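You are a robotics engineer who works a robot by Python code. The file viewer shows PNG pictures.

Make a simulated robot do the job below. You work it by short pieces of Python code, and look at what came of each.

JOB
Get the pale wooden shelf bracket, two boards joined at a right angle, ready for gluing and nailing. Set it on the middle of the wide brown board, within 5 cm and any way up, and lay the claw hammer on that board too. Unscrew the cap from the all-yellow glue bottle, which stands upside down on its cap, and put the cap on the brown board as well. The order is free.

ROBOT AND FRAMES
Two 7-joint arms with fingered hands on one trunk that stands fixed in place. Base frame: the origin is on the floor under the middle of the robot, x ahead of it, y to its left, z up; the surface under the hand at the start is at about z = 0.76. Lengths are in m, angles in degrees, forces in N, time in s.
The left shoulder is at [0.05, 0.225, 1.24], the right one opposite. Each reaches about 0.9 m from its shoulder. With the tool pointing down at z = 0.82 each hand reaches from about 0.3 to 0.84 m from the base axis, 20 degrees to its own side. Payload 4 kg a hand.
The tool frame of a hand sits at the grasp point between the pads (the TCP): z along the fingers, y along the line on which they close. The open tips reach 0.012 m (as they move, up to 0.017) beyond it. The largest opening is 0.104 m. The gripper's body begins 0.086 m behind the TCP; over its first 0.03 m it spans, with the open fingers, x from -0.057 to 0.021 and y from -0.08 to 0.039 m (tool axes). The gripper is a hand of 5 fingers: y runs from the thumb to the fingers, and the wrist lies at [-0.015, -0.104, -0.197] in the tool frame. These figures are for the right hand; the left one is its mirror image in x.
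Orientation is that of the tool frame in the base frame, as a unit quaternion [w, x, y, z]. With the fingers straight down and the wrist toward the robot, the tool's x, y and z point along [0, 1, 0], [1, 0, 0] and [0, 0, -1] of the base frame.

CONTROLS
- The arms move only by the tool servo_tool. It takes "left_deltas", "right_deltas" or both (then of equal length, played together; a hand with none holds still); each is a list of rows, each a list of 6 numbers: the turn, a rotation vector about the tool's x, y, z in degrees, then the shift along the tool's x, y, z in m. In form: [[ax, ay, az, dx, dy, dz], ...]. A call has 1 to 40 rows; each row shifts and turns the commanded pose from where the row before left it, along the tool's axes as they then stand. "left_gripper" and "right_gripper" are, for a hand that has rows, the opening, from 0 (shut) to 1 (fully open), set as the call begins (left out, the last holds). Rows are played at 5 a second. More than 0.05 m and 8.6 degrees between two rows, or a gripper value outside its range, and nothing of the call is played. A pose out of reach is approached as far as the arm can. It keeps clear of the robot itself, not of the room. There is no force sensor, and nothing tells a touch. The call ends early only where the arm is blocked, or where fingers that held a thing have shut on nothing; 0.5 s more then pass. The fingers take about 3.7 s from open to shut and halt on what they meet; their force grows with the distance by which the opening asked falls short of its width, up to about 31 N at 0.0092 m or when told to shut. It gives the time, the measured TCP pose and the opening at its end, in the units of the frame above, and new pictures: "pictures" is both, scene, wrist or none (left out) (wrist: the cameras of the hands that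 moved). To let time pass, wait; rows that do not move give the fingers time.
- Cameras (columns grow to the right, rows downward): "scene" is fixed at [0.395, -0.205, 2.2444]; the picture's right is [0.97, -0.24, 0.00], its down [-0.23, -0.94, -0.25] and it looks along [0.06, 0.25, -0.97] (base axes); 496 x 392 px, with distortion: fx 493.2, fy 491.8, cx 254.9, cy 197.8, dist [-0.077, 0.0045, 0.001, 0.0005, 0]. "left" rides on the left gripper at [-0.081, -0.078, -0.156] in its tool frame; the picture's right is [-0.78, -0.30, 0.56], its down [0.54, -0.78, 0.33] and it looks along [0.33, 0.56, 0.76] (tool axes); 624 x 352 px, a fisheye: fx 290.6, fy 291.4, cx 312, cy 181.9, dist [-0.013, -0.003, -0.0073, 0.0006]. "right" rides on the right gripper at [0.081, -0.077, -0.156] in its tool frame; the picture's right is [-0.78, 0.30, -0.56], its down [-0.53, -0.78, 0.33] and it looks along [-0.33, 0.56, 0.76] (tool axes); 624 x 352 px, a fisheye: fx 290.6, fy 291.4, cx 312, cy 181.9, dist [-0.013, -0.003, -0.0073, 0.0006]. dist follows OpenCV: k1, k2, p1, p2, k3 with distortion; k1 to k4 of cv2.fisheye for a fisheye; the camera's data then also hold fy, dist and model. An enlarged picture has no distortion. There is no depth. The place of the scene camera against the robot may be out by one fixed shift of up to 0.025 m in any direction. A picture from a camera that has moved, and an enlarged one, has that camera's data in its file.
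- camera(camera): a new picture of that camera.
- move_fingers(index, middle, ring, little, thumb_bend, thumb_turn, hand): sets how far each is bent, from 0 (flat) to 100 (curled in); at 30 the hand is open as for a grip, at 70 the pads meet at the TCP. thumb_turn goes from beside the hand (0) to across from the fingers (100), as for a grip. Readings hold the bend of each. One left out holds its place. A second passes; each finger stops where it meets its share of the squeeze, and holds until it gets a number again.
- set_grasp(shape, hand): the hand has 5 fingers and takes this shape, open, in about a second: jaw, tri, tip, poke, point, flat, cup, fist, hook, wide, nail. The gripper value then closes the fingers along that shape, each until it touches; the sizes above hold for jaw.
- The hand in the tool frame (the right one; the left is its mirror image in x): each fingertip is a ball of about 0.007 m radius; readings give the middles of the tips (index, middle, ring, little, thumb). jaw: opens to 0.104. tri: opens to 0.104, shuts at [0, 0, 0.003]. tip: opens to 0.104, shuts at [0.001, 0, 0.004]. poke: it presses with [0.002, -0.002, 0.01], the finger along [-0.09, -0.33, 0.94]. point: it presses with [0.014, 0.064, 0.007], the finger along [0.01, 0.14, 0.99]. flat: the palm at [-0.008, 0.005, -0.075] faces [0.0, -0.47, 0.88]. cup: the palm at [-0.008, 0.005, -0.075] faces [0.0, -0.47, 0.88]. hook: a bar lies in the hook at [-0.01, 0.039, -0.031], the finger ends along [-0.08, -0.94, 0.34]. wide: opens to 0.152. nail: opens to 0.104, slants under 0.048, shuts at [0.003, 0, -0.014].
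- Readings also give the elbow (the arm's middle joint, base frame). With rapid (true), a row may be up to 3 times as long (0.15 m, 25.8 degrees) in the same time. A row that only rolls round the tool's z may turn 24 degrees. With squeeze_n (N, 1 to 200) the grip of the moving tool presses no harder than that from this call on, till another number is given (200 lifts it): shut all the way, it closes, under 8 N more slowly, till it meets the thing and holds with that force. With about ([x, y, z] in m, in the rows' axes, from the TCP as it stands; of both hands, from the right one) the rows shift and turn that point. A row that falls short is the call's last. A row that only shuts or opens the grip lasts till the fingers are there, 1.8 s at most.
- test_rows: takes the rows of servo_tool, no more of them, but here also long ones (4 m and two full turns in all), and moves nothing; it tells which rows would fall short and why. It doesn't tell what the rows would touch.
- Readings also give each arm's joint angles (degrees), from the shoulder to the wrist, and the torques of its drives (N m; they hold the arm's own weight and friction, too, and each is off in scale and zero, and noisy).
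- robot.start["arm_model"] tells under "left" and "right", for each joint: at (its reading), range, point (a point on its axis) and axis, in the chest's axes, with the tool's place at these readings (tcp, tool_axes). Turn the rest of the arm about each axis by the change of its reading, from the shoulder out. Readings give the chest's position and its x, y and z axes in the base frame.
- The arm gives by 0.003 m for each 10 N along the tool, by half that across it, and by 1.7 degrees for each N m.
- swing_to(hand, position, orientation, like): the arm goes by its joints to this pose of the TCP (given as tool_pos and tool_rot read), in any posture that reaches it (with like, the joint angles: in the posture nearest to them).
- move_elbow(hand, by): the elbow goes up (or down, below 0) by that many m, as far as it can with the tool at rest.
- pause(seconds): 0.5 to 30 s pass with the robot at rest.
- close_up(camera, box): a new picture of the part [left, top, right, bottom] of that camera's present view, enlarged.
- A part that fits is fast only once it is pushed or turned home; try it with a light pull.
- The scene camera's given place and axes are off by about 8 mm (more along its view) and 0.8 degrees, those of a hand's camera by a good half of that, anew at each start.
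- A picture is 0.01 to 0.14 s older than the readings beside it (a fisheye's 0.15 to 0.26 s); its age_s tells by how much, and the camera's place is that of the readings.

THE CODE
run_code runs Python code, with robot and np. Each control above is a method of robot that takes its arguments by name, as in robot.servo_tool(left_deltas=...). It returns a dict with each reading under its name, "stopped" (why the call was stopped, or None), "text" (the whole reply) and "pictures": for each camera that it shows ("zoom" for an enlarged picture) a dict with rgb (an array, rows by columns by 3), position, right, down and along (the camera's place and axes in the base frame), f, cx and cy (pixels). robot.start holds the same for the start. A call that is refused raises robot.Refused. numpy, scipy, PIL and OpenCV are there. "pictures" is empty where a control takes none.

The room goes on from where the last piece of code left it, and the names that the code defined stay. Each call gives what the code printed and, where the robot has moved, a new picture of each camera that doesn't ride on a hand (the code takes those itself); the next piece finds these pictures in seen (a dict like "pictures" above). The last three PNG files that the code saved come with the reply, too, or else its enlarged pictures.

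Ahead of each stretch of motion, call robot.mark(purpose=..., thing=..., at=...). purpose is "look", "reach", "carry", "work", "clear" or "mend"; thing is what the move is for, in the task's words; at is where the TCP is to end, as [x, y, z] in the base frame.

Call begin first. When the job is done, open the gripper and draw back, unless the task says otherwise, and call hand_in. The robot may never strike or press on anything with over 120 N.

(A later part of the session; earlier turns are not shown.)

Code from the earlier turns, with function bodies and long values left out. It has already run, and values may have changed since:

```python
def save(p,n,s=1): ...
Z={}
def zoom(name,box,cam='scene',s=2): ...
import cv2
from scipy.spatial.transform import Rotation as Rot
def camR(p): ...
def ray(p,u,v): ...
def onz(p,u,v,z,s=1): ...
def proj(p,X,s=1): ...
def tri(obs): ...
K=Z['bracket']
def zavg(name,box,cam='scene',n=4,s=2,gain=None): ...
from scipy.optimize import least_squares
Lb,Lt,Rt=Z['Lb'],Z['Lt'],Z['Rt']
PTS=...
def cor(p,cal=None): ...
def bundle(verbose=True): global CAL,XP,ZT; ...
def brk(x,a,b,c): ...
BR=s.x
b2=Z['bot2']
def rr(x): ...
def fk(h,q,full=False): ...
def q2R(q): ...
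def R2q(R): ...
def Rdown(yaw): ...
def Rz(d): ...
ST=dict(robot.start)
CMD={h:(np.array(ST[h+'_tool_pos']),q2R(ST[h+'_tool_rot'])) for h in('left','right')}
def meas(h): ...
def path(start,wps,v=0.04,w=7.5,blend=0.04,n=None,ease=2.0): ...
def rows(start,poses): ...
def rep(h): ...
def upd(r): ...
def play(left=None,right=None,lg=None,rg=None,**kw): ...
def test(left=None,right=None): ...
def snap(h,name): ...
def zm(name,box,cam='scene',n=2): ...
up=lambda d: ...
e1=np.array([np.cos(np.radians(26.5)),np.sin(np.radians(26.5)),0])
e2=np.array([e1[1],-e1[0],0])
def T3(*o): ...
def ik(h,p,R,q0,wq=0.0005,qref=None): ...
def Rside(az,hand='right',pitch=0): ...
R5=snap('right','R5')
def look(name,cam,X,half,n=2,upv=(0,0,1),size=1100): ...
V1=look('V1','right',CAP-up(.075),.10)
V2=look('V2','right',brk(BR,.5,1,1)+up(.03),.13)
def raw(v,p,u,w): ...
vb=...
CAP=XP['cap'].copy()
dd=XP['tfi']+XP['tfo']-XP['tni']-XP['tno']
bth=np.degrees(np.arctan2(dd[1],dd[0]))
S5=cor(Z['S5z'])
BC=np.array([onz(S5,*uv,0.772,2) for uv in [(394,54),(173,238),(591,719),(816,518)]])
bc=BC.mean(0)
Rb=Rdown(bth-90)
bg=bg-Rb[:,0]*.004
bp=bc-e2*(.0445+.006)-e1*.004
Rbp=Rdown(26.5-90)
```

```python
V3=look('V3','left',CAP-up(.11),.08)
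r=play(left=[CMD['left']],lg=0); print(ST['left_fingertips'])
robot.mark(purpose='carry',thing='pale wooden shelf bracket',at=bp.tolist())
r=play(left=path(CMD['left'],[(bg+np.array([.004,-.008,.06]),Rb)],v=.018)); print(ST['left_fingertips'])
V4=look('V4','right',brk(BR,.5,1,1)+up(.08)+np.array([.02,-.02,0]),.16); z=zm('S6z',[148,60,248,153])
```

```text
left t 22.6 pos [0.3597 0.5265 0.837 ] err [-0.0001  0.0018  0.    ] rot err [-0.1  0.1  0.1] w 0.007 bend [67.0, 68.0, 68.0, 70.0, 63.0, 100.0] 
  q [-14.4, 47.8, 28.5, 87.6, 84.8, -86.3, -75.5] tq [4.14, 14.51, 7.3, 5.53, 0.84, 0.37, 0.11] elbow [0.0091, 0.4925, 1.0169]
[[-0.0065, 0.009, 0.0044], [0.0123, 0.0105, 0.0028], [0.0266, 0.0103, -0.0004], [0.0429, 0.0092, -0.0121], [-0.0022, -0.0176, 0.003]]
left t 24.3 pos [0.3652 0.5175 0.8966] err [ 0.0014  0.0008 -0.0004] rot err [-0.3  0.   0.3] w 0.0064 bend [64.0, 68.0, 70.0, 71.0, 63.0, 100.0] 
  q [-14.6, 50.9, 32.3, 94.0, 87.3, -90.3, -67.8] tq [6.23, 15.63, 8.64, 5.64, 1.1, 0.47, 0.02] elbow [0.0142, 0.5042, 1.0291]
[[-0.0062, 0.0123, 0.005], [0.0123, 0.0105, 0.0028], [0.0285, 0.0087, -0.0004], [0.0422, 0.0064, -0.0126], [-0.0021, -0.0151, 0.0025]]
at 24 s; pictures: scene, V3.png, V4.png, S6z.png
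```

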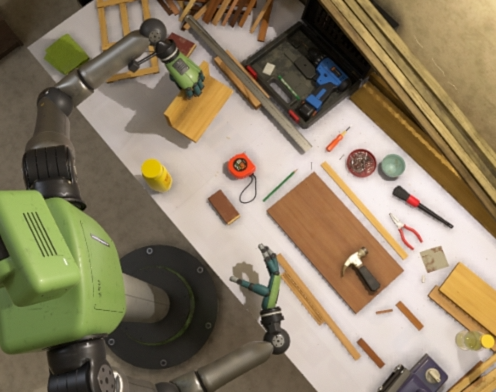

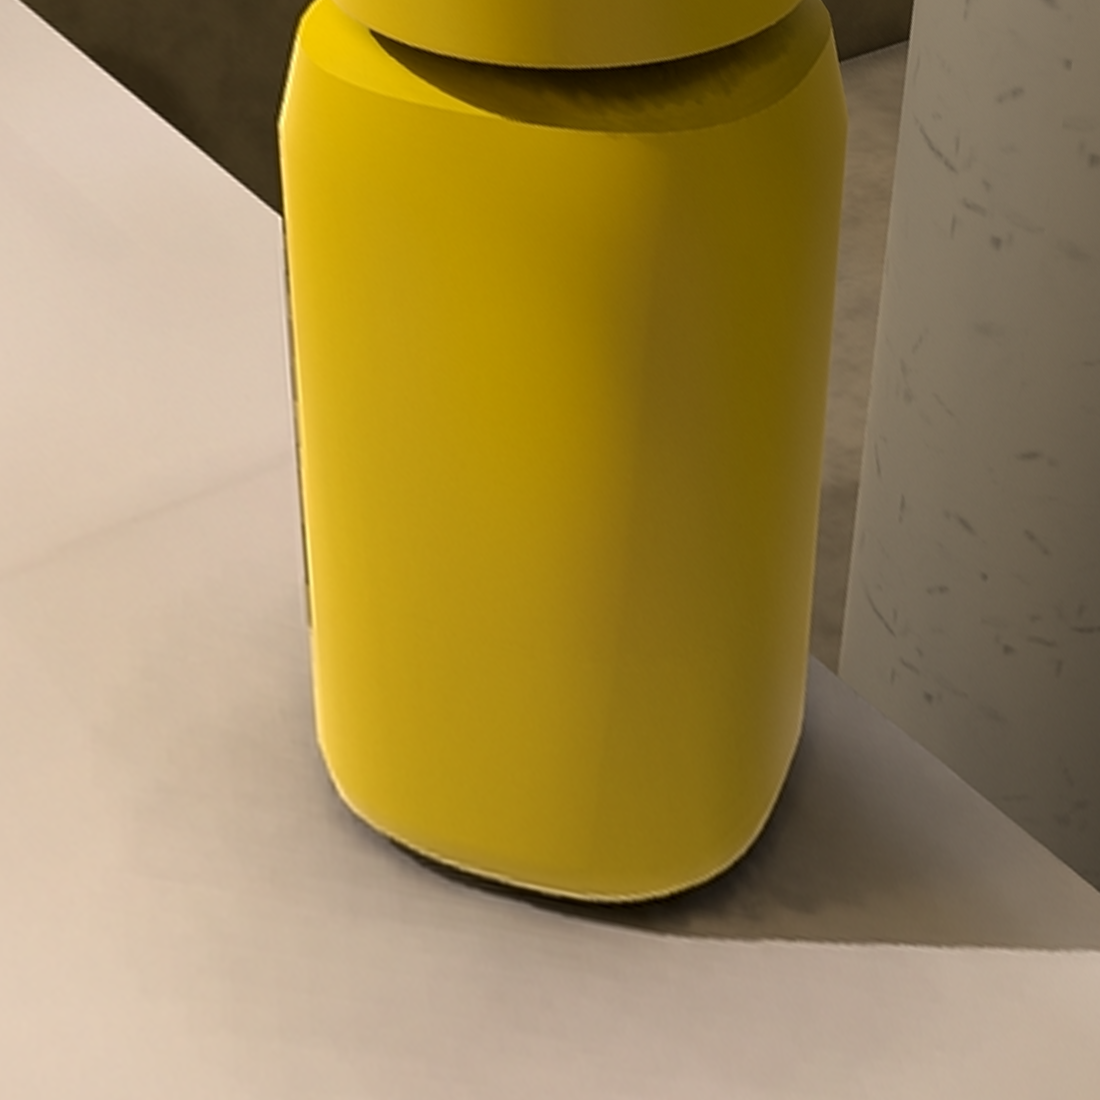

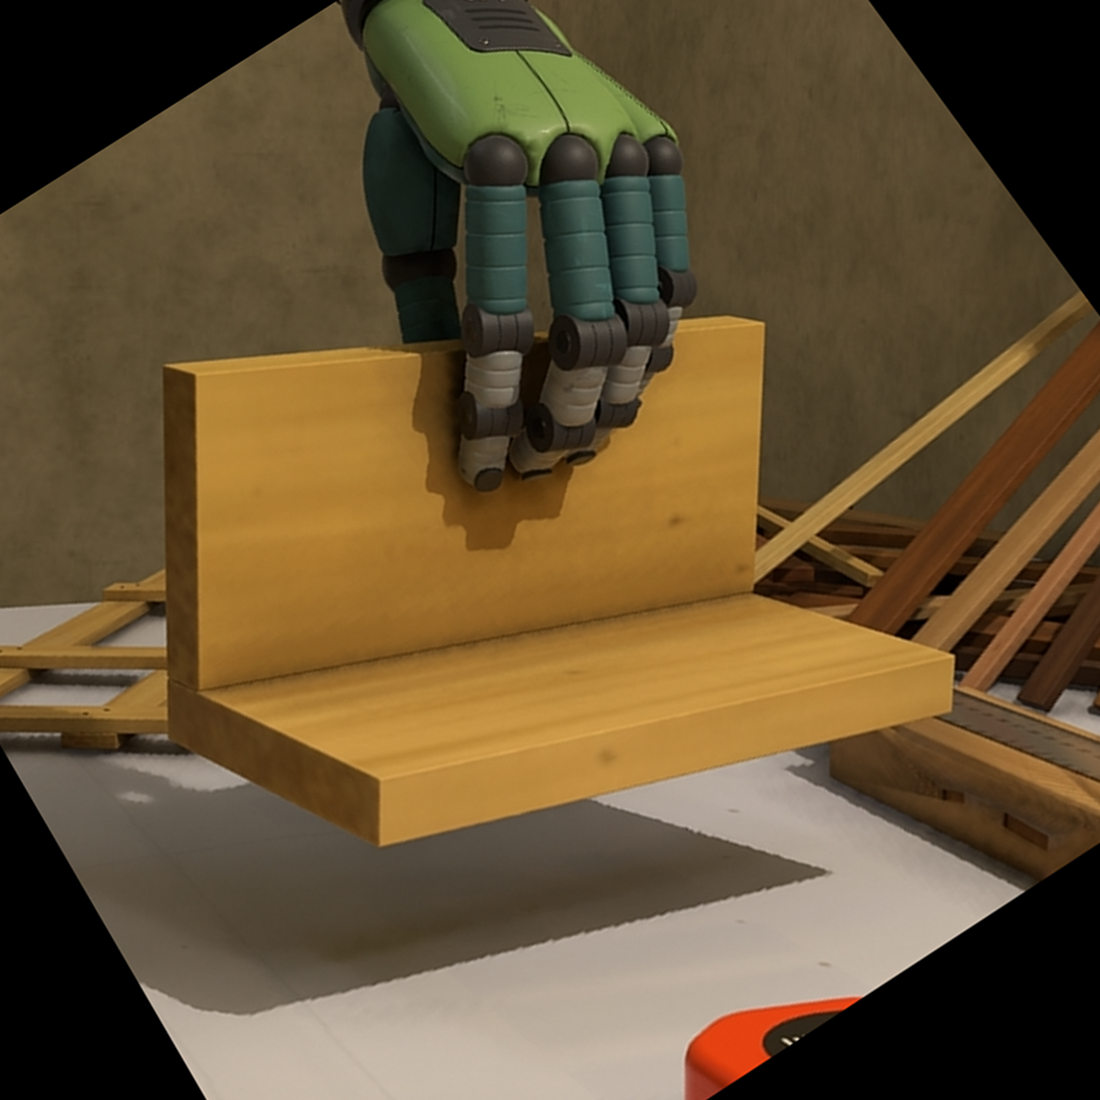

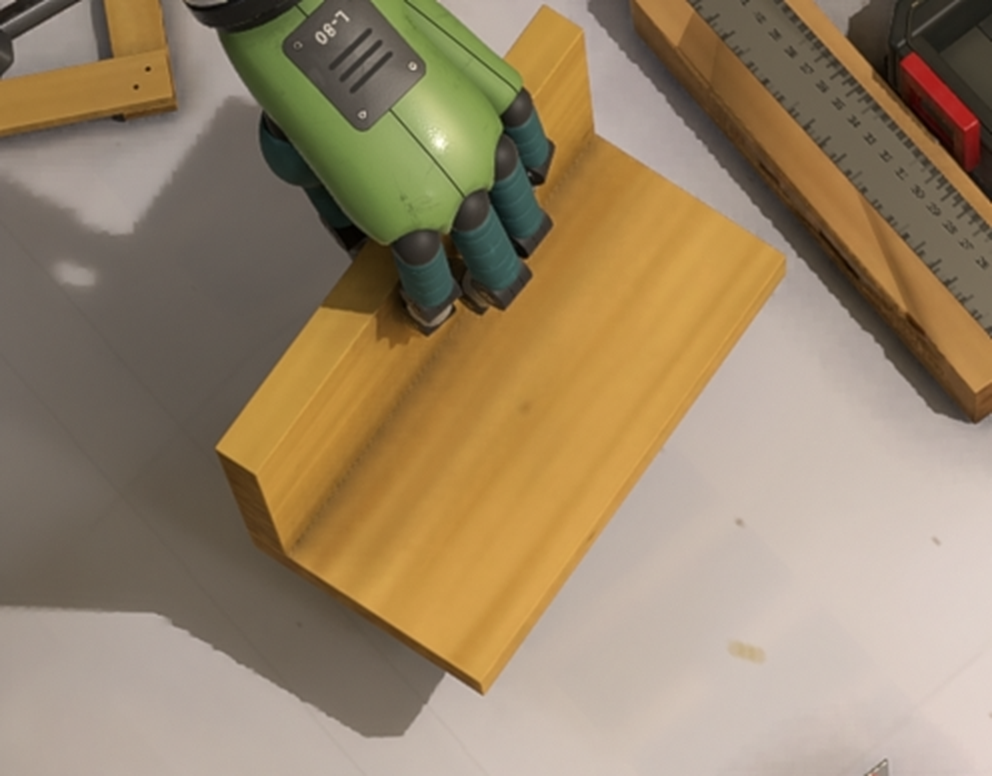

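```python
def bl(a,b,c): return np.array([.2058*(a-.5),-[0,.0171,.1059][b]+.053,[0,.0179,.1062][c]])
def fitbr(ob,x0):
    s=least_squares(lambda x:np.ravel([proj(p,x[:3]+Rot.from_rotvec(x[3:]).apply(bl(*i)),sc)[0]-[u,v] for i,p,u,v,sc in ob]),x0)
    R=Rot.from_rotvec(s.x[3:]); print(s.x[:3],R.as_euler('ZYX',degrees=True),np.abs(s.fun).max()); return s.x[:3],R.as_matrix()
S6=cor(Z['S6z'])
ob=[(i,S6,u,v,2) for i,u,v in [((0,0,2),216,449),((0,1,2),256,475),((1,0,2),545,5),((1,1,2),583,30),((1,1,1),595,134),((0,1,1),288,555),((0,2,1),480,681),((1,2,1),785,257)]]+[(i,V4,u,v,1) for i,u,v in [((0,0,2),163,365),((0,1,2),196,375),((1,1,2),764,322),((1,1,1),754,592),((0,1,1),199,690),((0,2,1),380,779),((0,2,0),380,847),((1,2,1),954,655),((1,2,0),953,711)]]
po,Ro=fitbr(ob,[.39,.48,.82,0,0,.75])
pm,Rm=meas('left'); rel_p=Rm.T@(po-pm); rel_R=Rm.T@Ro
Rbp=Rz(26.5)@rel_R.T; tgt=bc-e2*.006; tgt[2]=.7725; bp=tgt-Rbp@rel_p; print(bp,Rbp)
ps=path(CMD['left'],[(np.array([.40,.46,.93]),Rb),(bp+up(.07),Rbp),(bp+up(.012),Rbp)],v=.03,blend=.035,ease=3); test(left=ps); print(len(ps))
```

```text
[0.3943 0.4978 0.8078] [42.6676 -2.0568  4.6085] 3.096837460656843
[0.6702 0.034  0.8585] [[ 0.9481  0.318   0.0018]
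 [ 0.3168 -0.944  -0.0919]
 [-0.0275  0.0877 -0.9958]]
every row is in reach
left fingertips at the last pose, as now bent (base frame): [[0.67, 0.021, 0.866], [0.686, 0.029, 0.868], [0.701, 0.035, 0.87], [0.714, 0.043, 0.883], [0.665, 0.048, 0.866]]
25
at 24 s; pictures: scene
```

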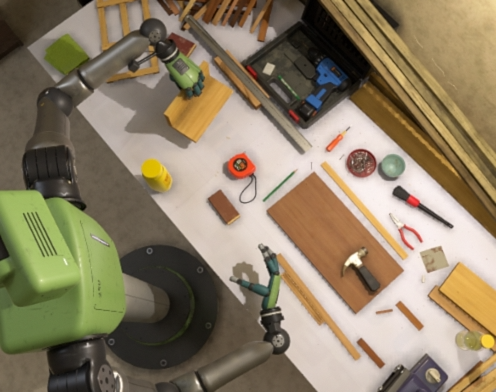

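```python
robot.mark(purpose='carry',thing='pale wooden shelf bracket',at=bp.tolist())
r=play(left=ps); print(ST['left_fingertips'])
V5=look('V5','right',tgt+up(.05),.15); z=zm('S7z',[250,160,420,325])
pm,Rm=meas('left'); po=pm+Rm@rel_p; Ro=Rm@rel_R
for i in [(0,0,2),(0,1,2),(1,1,2),(0,2,1),(0,2,0),(1,2,1),(0,0,0)]: print(i,proj(V5,po+Ro@bl(*i)).round(),proj(cor(z),po+Ro@bl(*i),2).round())
```

```text
left t 29.8 pos [0.6717 0.0361 0.8712] err [0.0015 0.0021 0.0007] rot err [-0.1 -0.3  0.4] w 0.0058 bend [65.0, 67.0, 69.0, 70.0, 63.0, 100.0] 
  q [51.9, 6.6, -30.8, 50.9, 62.7, -71.9, -55.5] tq [21.62, -0.28, 5.31, 9.87, 1.07, 0.77, 0.12] elbow [0.3332, 0.2544, 1.0352]
[[-0.0061, 0.0109, 0.0045], [0.0098, 0.0116, 0.0041], [0.0277, 0.0102, 0.0005], [0.043, 0.0082, -0.0116], [0.0008, -0.016, 0.0034]]
(0, 0, 2) [[160. 407.]] [[329. 373.]]
(0, 1, 2) [[246. 412.]] [[348. 395.]]
(1, 1, 2) [[500. 222.]] [[597. 178.]]
(0, 2, 1) [[708. 858.]] [[430. 524.]]
(0, 2, 0) [[704. 929.]] [[427. 527.]]
(1, 2, 1) [[755. 488.]] [[666. 314.]]
(0, 0, 0) [[223. 867.]] [[315. 402.]]
at 30 s; pictures: scene, V5.png, S7z.png
```

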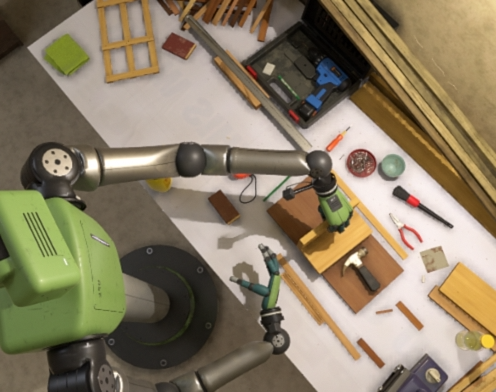

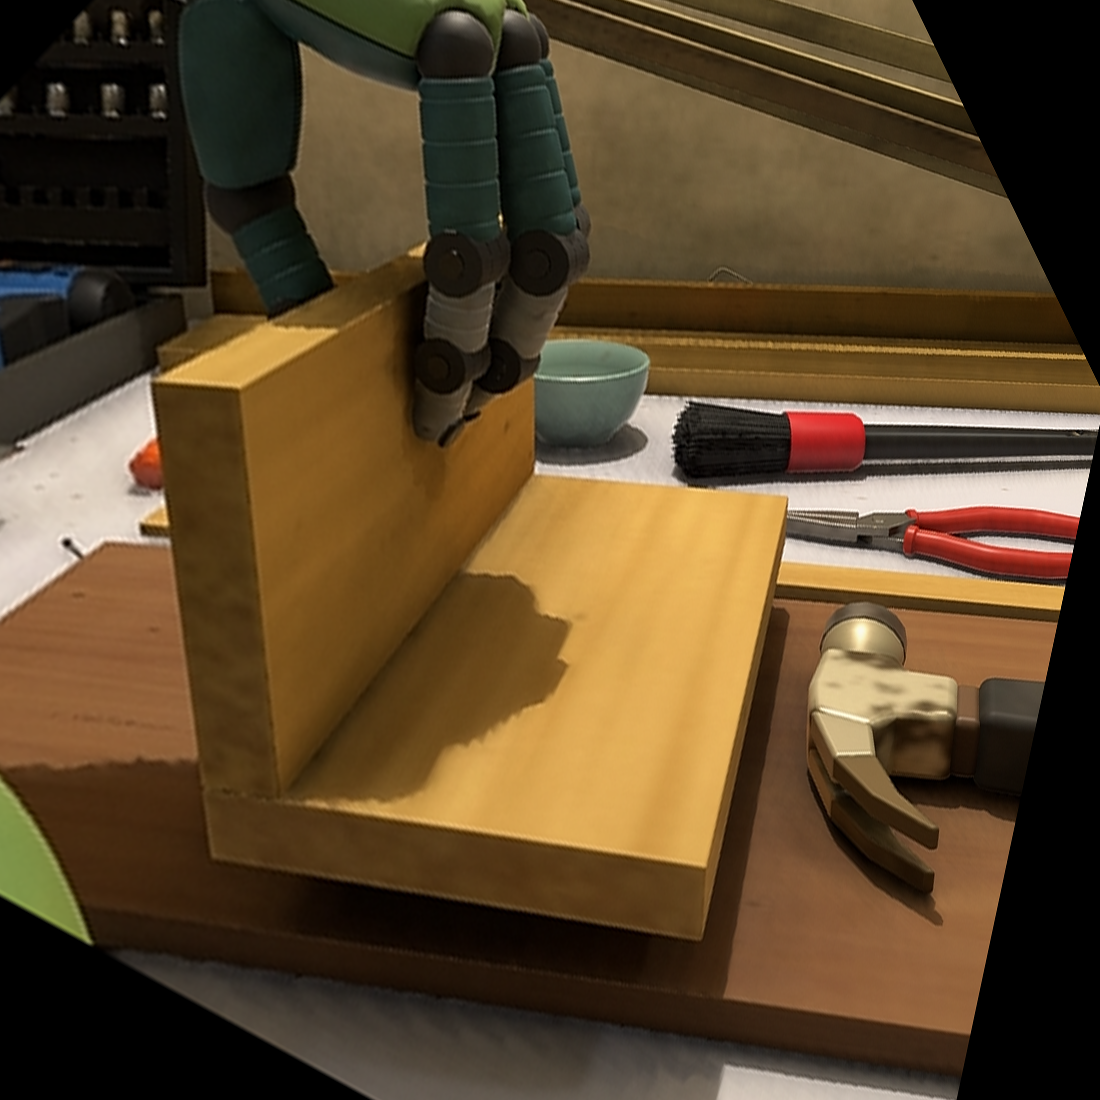

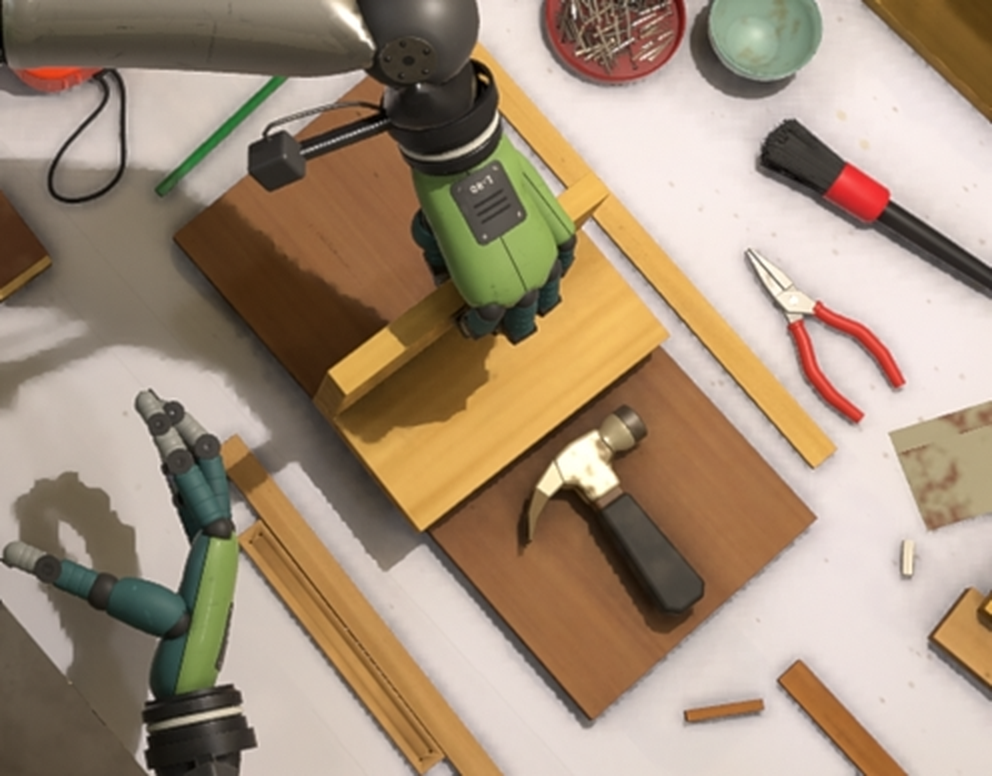

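```python
S7=cor(Z['S7z'])
ob=[(i,S7,u,v,2) for i,u,v in [((0,0,2),328,370),((0,1,2),346,393),((1,1,2),609,193),((1,2,1),669,332),((0,2,1),422,529)]]+[(i,V5,u,v,1) for i,u,v in [((0,0,2),152,381),((0,1,2),241,387),((1,1,1),536,476),((0,1,1),280,796),((0,2,1),706,867),((0,2,0),702,941),((1,2,1),788,496),((0,0,0),210,859)]]
po,Ro=fitbr(ob,[*po,0,0,.46])
pm,Rm=meas('left'); rel_p=Rm.T@(po-pm); rel_R=Rm.T@Ro
Rbp=Rz(26)@rel_R.T; tgt[2]=.7715; bp=tgt-Rbp@rel_p; print(bp,bp-pm)
if np.linalg.norm(bp-pm)<.022:
    r=play(left=path(CMD['left'],[(bp,Rbp)],v=.006)); print(ST['left_fingertips'])
    V5=look('V5','right',tgt+up(.05),.15)
```

```text
[ 0.6919 -0.0066  0.7885] [23.672   0.9376 -0.1517] 3.9448399874147526
[0.6699 0.0403 0.8542] [-0.0018  0.0042 -0.017 ]
left t 31.2 pos [0.6709 0.0399 0.8523] err [ 0.001  -0.0004 -0.0019] rot err [-0.1 -0.1 -0.2] w 0.0058 bend [65.0, 67.0, 69.0, 70.0, 63.0, 100.0] 
  q [49.8, 7.3, -30.9, 52.2, 61.3, -69.1, -54.8] tq [21.3, -1.28, 5.34, 9.55, 1.09, 0.82, 0.07] elbow [0.3266, 0.259, 1.0291]
[[-0.0061, 0.0109, 0.0045], [0.0098, 0.0116, 0.0041], [0.028, 0.0095, 0.0003], [0.043, 0.0082, -0.0116], [0.0008, -0.016, 0.0034]]
at 31 s; pictures: scene, V5.png
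```

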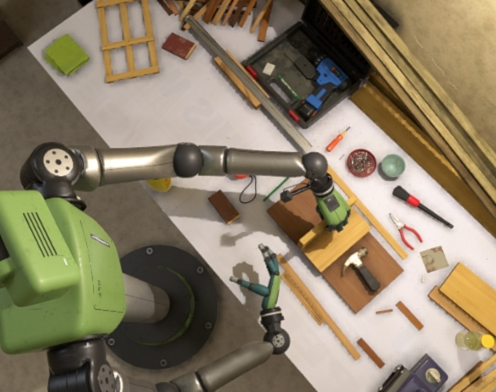

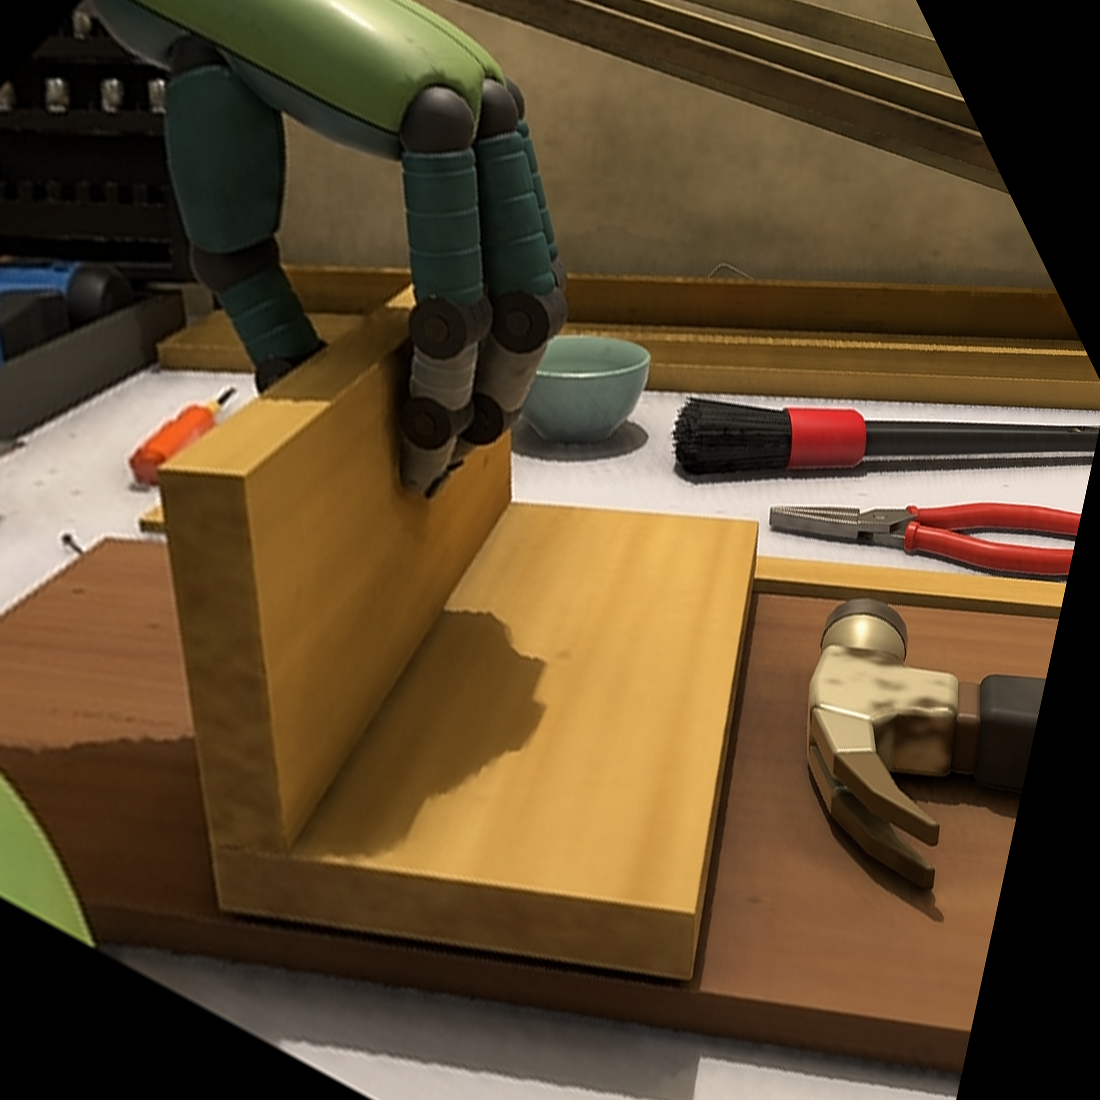

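```python
bp=bp-up(.004)
r=play(left=path(CMD['left'],[(bp,Rbp)],v=.004,ease=1))
V5=look('V5','right',tgt+up(.05),.15)
CAP=np.array([.2188,.302,.911])
def Rhold(az,pitch,roll): return Rside(az,'right',pitch)@Rz(-roll)
Rh=Rhold(152,10,11); print(Rh)
g=np.array([*CAP[:2],.837])+Rside(152)[:,2]*.003
test(right=[(g-Rh[:,2]*.08+up(.01),Rh),(g,Rh)])
cg=CAP-up(.0055)
for y0 in (-150,-160,-170,-180):
    print(y0,end=' ')
    test(left=[(bp+up(.08),Rbp),(np.array([.42,.22,.98]),Rdown(-115)),(cg+up(.05),Rdown(y0)),(cg,Rdown(y0))]+[(cg,Rdown(y)) for y in range(y0+10,-40,10)])
for uv in [(654,567),(700,531),(734,672)]: print(onz(cor(Z['wide']),*uv,.783,2))
print(T3(('wide',654,567),(Lt,1008,805),(Rt,243,1088)))
```

```text
left t 32.1 pos [0.6706 0.0412 0.8501] err [ 0.0007  0.0009 -0.0001] rot err [-0.1  0.1  0.1] w 0.0058 bend [65.0, 67.0, 69.0, 70.0, 63.0, 100.0] 
  q [49.6, 7.2, -30.9, 51.9, 61.0, -68.7, -54.6] tq [21.18, -0.24, 5.08, 9.97, 0.95, 0.88, 0.08] elbow [0.3256, 0.2588, 1.0292]
[[-0.2401  0.4316 -0.8695]
 [-0.0884  0.8823  0.4623]
 [ 0.9667  0.1879 -0.1736]]
every row is in reach
right fingertips at the last pose, as now bent (base frame): [[0.238, 0.355, 0.853], [0.242, 0.358, 0.837], [0.249, 0.359, 0.821], [0.266, 0.347, 0.808], [0.19, 0.251, 0.825]]
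-150 every row is in reach
left fingertips at the last pose, as now bent (base frame): [[0.222, 0.29, 0.901], [0.235, 0.301, 0.902], [0.247, 0.314, 0.906], [0.259, 0.323, 0.918], [0.21, 0.315, 0.903]]
-160 every row is in reach
left fingertips at the last pose, as now bent (base frame): [[0.222, 0.29, 0.901], [0.235, 0.301, 0.902], [0.247, 0.314, 0.906], [0.259, 0.323, 0.918], [0.21, 0.315, 0.903]]
-170 every row is in reach
left fingertips at the last pose, as now bent (base frame): [[0.222, 0.29, 0.901], [0.235, 0.301, 0.902], [0.247, 0.314, 0.906], [0.259, 0.323, 0.918], [0.21, 0.315, 0.903]]
-180 every row is in reach
left fingertips at the last pose, as now bent (base frame): [[0.222, 0.29, 0.901], [0.235, 0.301, 0.902], [0.247, 0.314, 0.906], [0.259, 0.323, 0.918], [0.21, 0.315, 0.903]]
[0.3515 0.2099 0.783 ]
[0.3921 0.2294 0.783 ]
[0.3927 0.1152 0.783 ]
(array([0.3514, 0.214 , 0.772 ]), [0.001, 0.0003, 0.0009])
at 32 s; pictures: scene, V5.png
```

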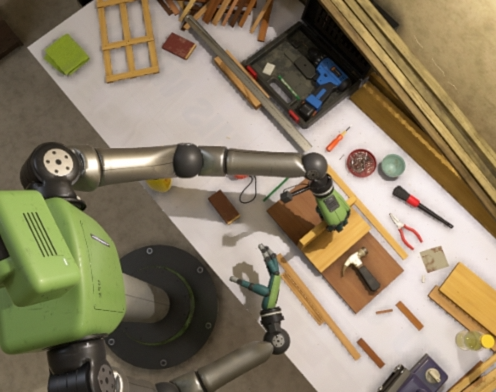

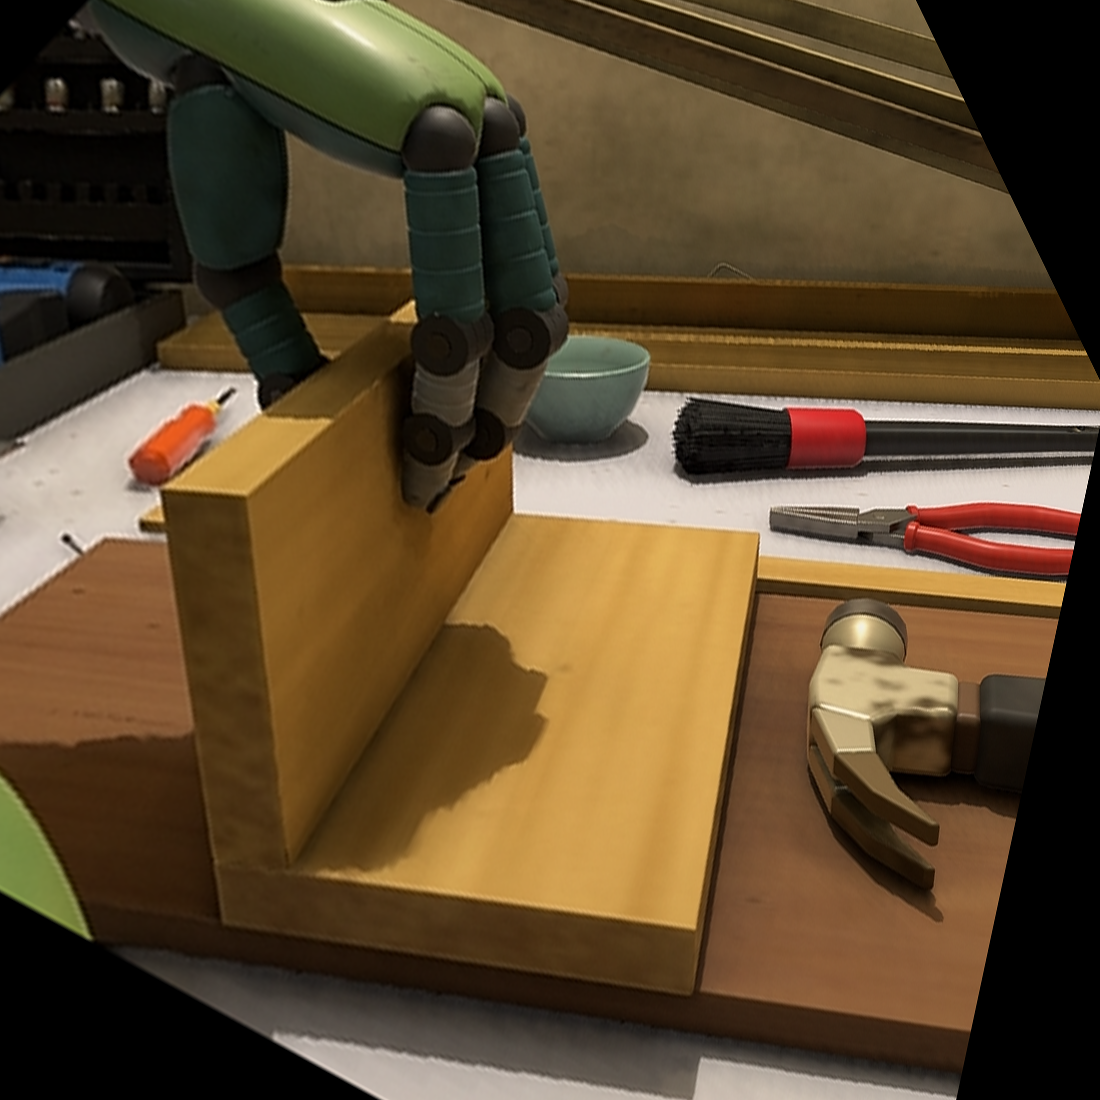

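```python
robot.mark(purpose='clear',thing='pale wooden shelf bracket',at=(bp+up(.07)).tolist())
r=play(left=[CMD['left']],lg=.5)
Y0=-175
ps=path(CMD['left'],[(bp+up(.085),Rbp),(np.array([.42,.22,.99]),Rdown(-125)),(cg+up(.055),Rdown(Y0))],blend=.03)
robot.mark(purpose='reach',thing='cap of the glue bottle',at=(cg+up(.055)).tolist())
r=play(left=ps,lg=1)
r=upd(robot.set_grasp(shape='tri',hand='left')); rep('left'); print(ST['left_fingertips'])
L2=snap('left','L2'); V6=look('V6','left',CAP-up(.04),.09); z=zm('S8z',[250,160,420,325])
```

```text
left t 33.7 pos [0.6715 0.0417 0.8497] err [ 0.0016  0.0014 -0.0005] rot err [-0.1 -0.1  0.1] w 0.0515 bend [50.0, 50.0, 50.0, 50.0, 51.0, 100.0] 
  q [49.5, 7.2, -30.9, 51.9, 61.1, -68.5, -54.7] tq [19.22, -0.28, 4.28, 8.18, 0.67, 0.53, 0.08] elbow [0.3278, 0.2601, 1.0255]
left t 37.9 pos [0.2193 0.3035 0.9609] err [0.0005 0.0015 0.0004] rot err [-0.1 -0.1 -0.1] w 0.0965 bend [31.0, 30.0, 30.0, 31.0, 34.0, 97.0] 
  q [36.9, 75.4, -50.2, 135.5, 106.3, -106.9, -114.3] tq [6.43, 8.14, 6.01, 1.84, 0.67, -0.38, 0.08] elbow [0.1212, 0.5565, 1.1683]
left t 38.9 pos [0.2203 0.3036 0.9612] err [0.0015 0.0016 0.0007] rot err [-0.1 -0.1  0.1] w 0.0965 bend [32.0, 30.0, 94.0, 91.0, 34.0, 97.0] 
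  q [36.9, 75.2, -50.2, 135.3, 106.3, -106.9, -114.2] tq [6.98, 8.84, 6.37, 2.45, 0.69, -0.23, 0.0] elbow [0.1241, 0.5603, 1.167]
[[-0.008, 0.0545, 0.0042], [0.0099, 0.0586, 0.0043], [0.0241, -0.007, -0.0531], [0.0364, -0.0097, -0.054], [0.0005, -0.0601, 0.0009]]
at 41 s; pictures: scene, L2.png, V6.png, S8z.png
```

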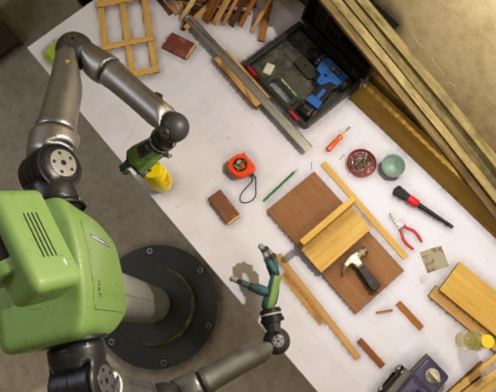

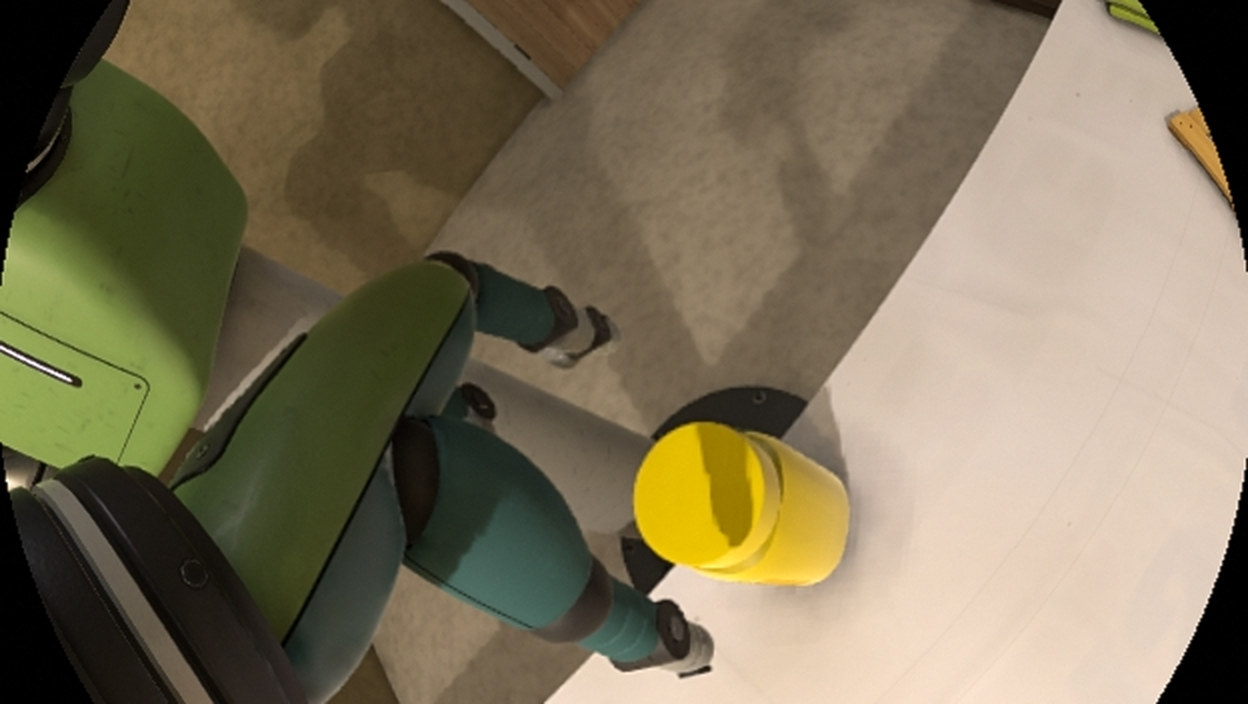

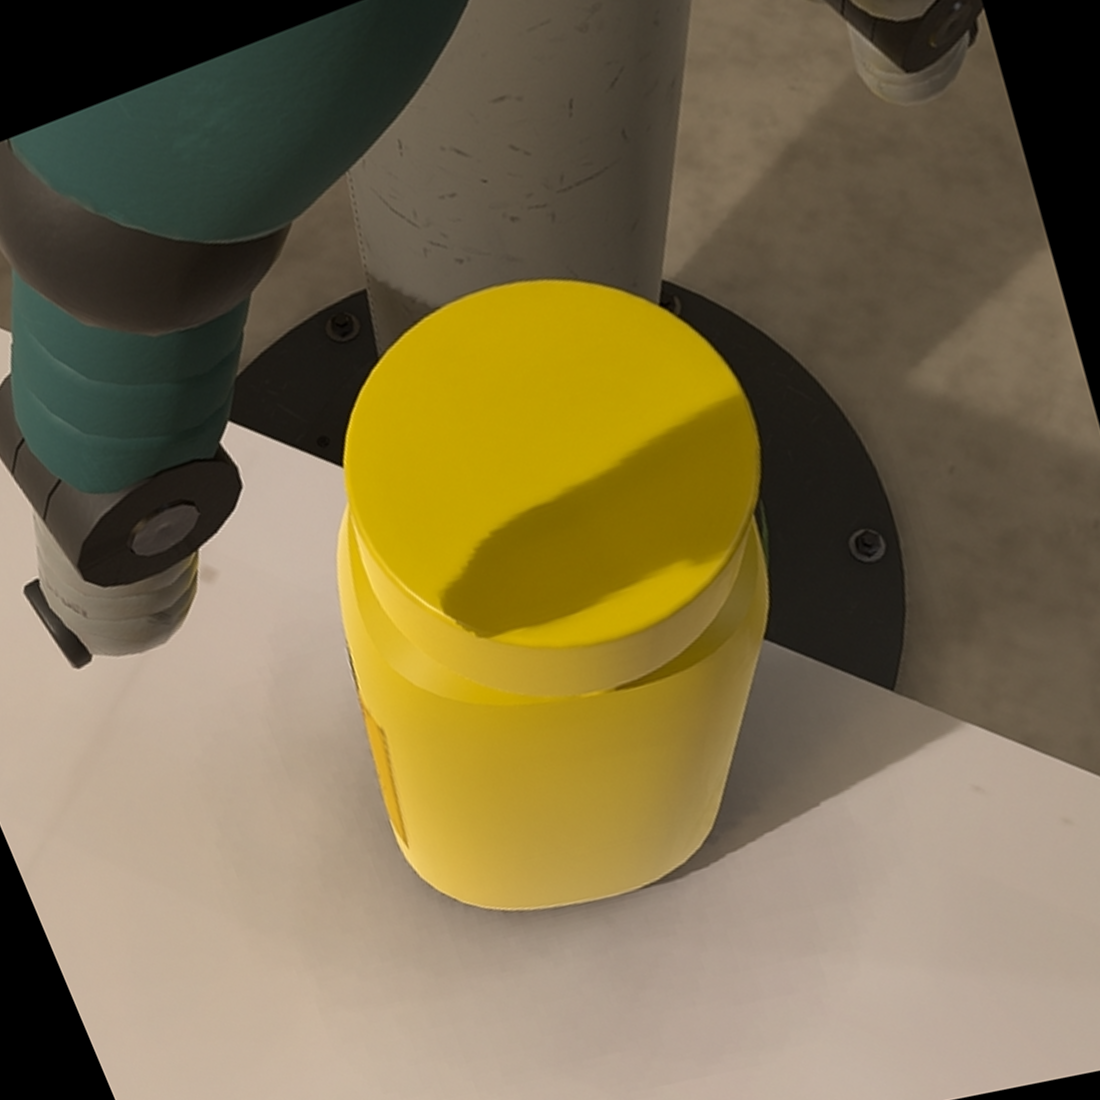

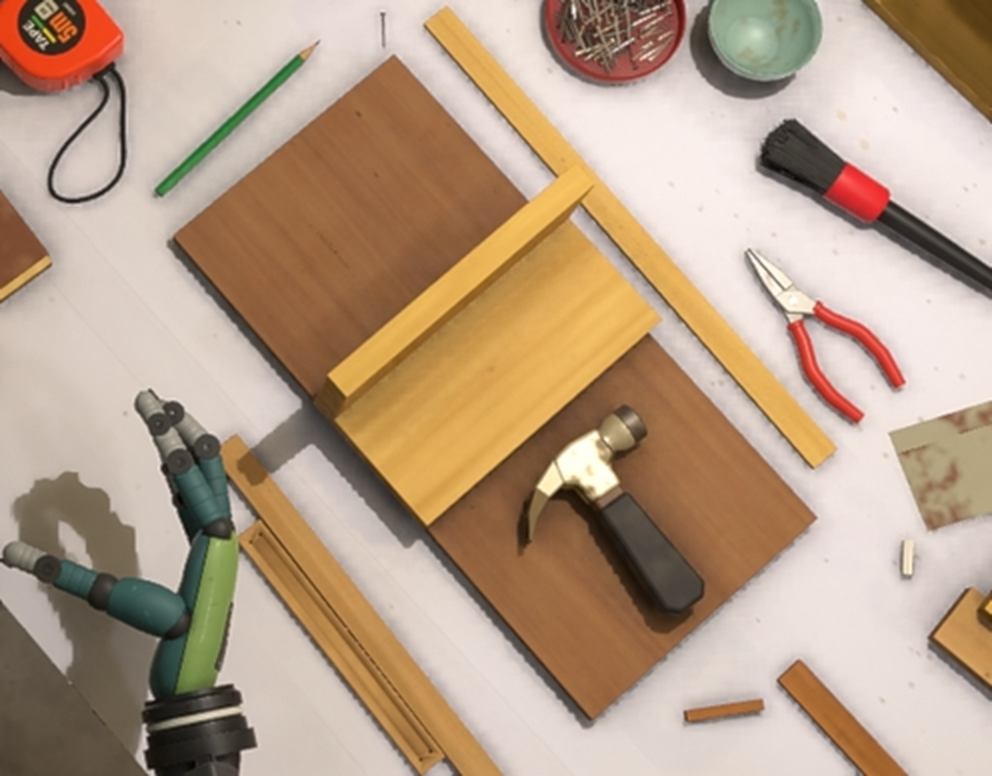

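```python
def capfit(v,pts,r=None,z=None):
    def f(x): return [np.linalg.norm(onz(v,u,w,x[2] if z is None else z)[:2]-x[:2])-(r if r else x[2]) for u,w in pts]
    s=least_squares(f,[*CAP[:2],.911 if z is None else .029]); return s.x,np.abs(s.fun).max()
print(capfit(V6,[(343,463),(553,279),(761,463),(553,648),(405,333),(700,333)],z=.9105))
out=[onz(V6,u,w,.770)[:2] for u,w in [(405,855),(430,885),(470,904),(510,910),(560,906),(610,896),(655,882),(695,853),(716,820)]]
out+=[onz(cor(b2),u,v,.770,2)[:2] for u,v in[(375,605),(410,632),(470,657),(540,676),(600,684),(650,679),(690,660),(722,627),(745,580),(765,525),(773,480),(770,445)]]
out+=[onz(V3,u,w,.768)[:2] for u,w in [(350,812),(420,855),(520,886),(600,901),(680,890),(740,858)]]
out=np.array(out)
def se(x):
    d=(out-x[:2])@Rz(x[2])[:2,:2]; return ((np.abs(d[:,0]/x[3])**x[5]+np.abs(d[:,1]/x[4])**x[5])**(1/x[5])-1)*.033
s=least_squares(se,[*CAP[:2],60,.032,.034,2.7],x_scale=[.001,.001,1,.001,.001,.1]); print(s.x,np.abs(s.fun).max())
ps=path(CMD['right'],[(g-Rh[:,2]*.10+up(.012),Rh),(g,Rh)],v=.03,blend=.03,ease=3); test(right=ps); print(len(ps))
for p,R in ps: print(p,[ (p+R@np.array(t)).round(3) for t in ([0,-.06,.002],[.006,.059,.003],[-.015,-.104,-.197])])
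```

```text
(array([0.2208, 0.3051, 0.0295]), np.float64(5.631267555860492e-05))
[ 0.2185  0.3037 60.479   0.0327  0.0363  2.8028] 0.0023414867101714523
every row is in reach
right fingertips at the last pose, as now bent (base frame): [[0.238, 0.356, 0.853], [0.242, 0.358, 0.837], [0.249, 0.359, 0.821], [0.266, 0.347, 0.808], [0.19, 0.252, 0.825]]
17
[ 0.4181 -0.0156  0.8798] [array([ 0.368, -0.049,  0.88 ]), array([0.464, 0.021, 0.886]), array([ 0.448, -0.236,  0.865])]
[ 0.4125 -0.0023  0.8791] [array([ 0.363, -0.037,  0.878]), array([0.458, 0.035, 0.886]), array([ 0.447, -0.222,  0.864])]
[0.4032 0.0198 0.878 ] [array([ 0.355, -0.016,  0.876]), array([0.447, 0.059, 0.886]), array([ 0.447, -0.199,  0.863])]
[0.392  0.0464 0.8767] [array([0.346, 0.008, 0.873]), array([0.434, 0.088, 0.886]), array([ 0.446, -0.17 ,  0.863])]
[0.3808 0.0729 0.8754] [array([0.337, 0.032, 0.871]), array([0.42 , 0.116, 0.886]), array([ 0.445, -0.14 ,  0.862])]
[0.3696 0.0995 0.8741] [array([0.328, 0.057, 0.868]), array([0.407, 0.144, 0.885]), array([ 0.444, -0.111,  0.862])]
[0.3584 0.1261 0.8728] [array([0.319, 0.082, 0.866]), array([0.393, 0.173, 0.885]), array([ 0.443, -0.08 ,  0.862])]
[0.3472 0.1526 0.8715] [array([0.31 , 0.106, 0.864]), array([0.379, 0.201, 0.885]), array([ 0.442, -0.05 ,  0.863])]
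[0.336  0.1792 0.8702] [array([0.301, 0.131, 0.861]), array([0.366, 0.229, 0.884]), array([ 0.44 , -0.018,  0.863])]
[0.3248 0.2057 0.8689] [array([0.292, 0.156, 0.859]), array([0.352, 0.257, 0.884]), array([0.438, 0.013, 0.864])]
[0.3135 0.2321 0.8675] [array([0.283, 0.181, 0.857]), array([0.338, 0.284, 0.883]), array([0.435, 0.045, 0.865])]
[0.2982 0.2545 0.8641] [array([0.27 , 0.203, 0.853]), array([0.32 , 0.307, 0.88 ]), array([0.426, 0.071, 0.864])]
[0.2772 0.271  0.8576] [array([0.25 , 0.219, 0.846]), array([0.299, 0.324, 0.874]), array([0.407, 0.089, 0.858])]
[0.2528 0.2839 0.8494] [array([0.225, 0.232, 0.838]), array([0.274, 0.337, 0.866]), array([0.383, 0.102, 0.85 ])]
[0.2324 0.2948 0.8425] [array([0.205, 0.243, 0.831]), array([0.254, 0.348, 0.859]), array([0.362, 0.113, 0.843])]
[0.2202 0.3012 0.8384] [array([0.193, 0.249, 0.827]), array([0.242, 0.354, 0.855]), array([0.35 , 0.12 , 0.839])]
[0.2162 0.3034 0.837 ] [array([0.189, 0.251, 0.825]), array([0.238, 0.356, 0.853]), array([0.346, 0.122, 0.837])]
at 44 s; pictures: scene
```

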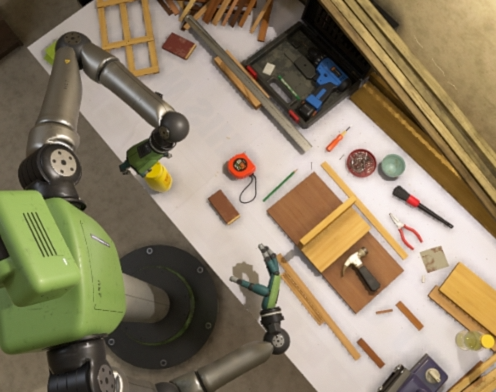

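```python
CAP=np.array([.2193,.303,.911]); g=np.array([*CAP[:2],.837])+Rside(152)[:,2]*.004
ps=path(CMD['right'],[(g-Rh[:,2]*.10+up(.012),Rh),(g,Rh)],v=.03,blend=.03,ease=3)
robot.mark(purpose='reach',thing='all-yellow glue bottle',at=g.tolist())
r=play(right=ps); rep('left'); print(ST['left_fingertips'])
V7=look('V7','left',CAP-up(.05),.11); V8=look('V8','right',CAP-up(.04),.12)
```

```text
right t 47.4 pos [0.2159 0.3038 0.8358] err [ 0.0001 -0.0011 -0.0012] rot err [0.1 0.  0.1] w 0.1036 bend [30.0, 30.0, 30.0, 33.0, 30.0, 97.0] 
  q [30.2, -6.4, -79.4, 59.6, 132.5, -48.2, -35.0] tq [11.75, -8.54, 2.09, 6.72, 0.68, -0.52, -0.23] elbow [0.2288, -0.1647, 0.9413]
left t 47.4 pos [0.2203 0.3036 0.9612] err [0.0015 0.0016 0.0007] rot err [-0.1 -0.1 -0.1] w 0.0965 bend [32.0, 30.0, 95.0, 96.0, 34.0, 97.0] 
  q [36.9, 75.2, -50.2, 135.3, 106.3, -106.9, -114.2] tq [6.47, 9.09, 6.35, 2.11, 0.66, -0.26, 0.03] elbow [0.1241, 0.5603, 1.167]
[[-0.0074, 0.0559, 0.003], [0.0099, 0.0586, 0.0043], [0.0252, -0.0067, -0.0549], [0.0367, -0.0077, -0.0625], [0.0005, -0.0601, 0.0009]]
at 49 s; pictures: scene, V7.png, V8.png
```

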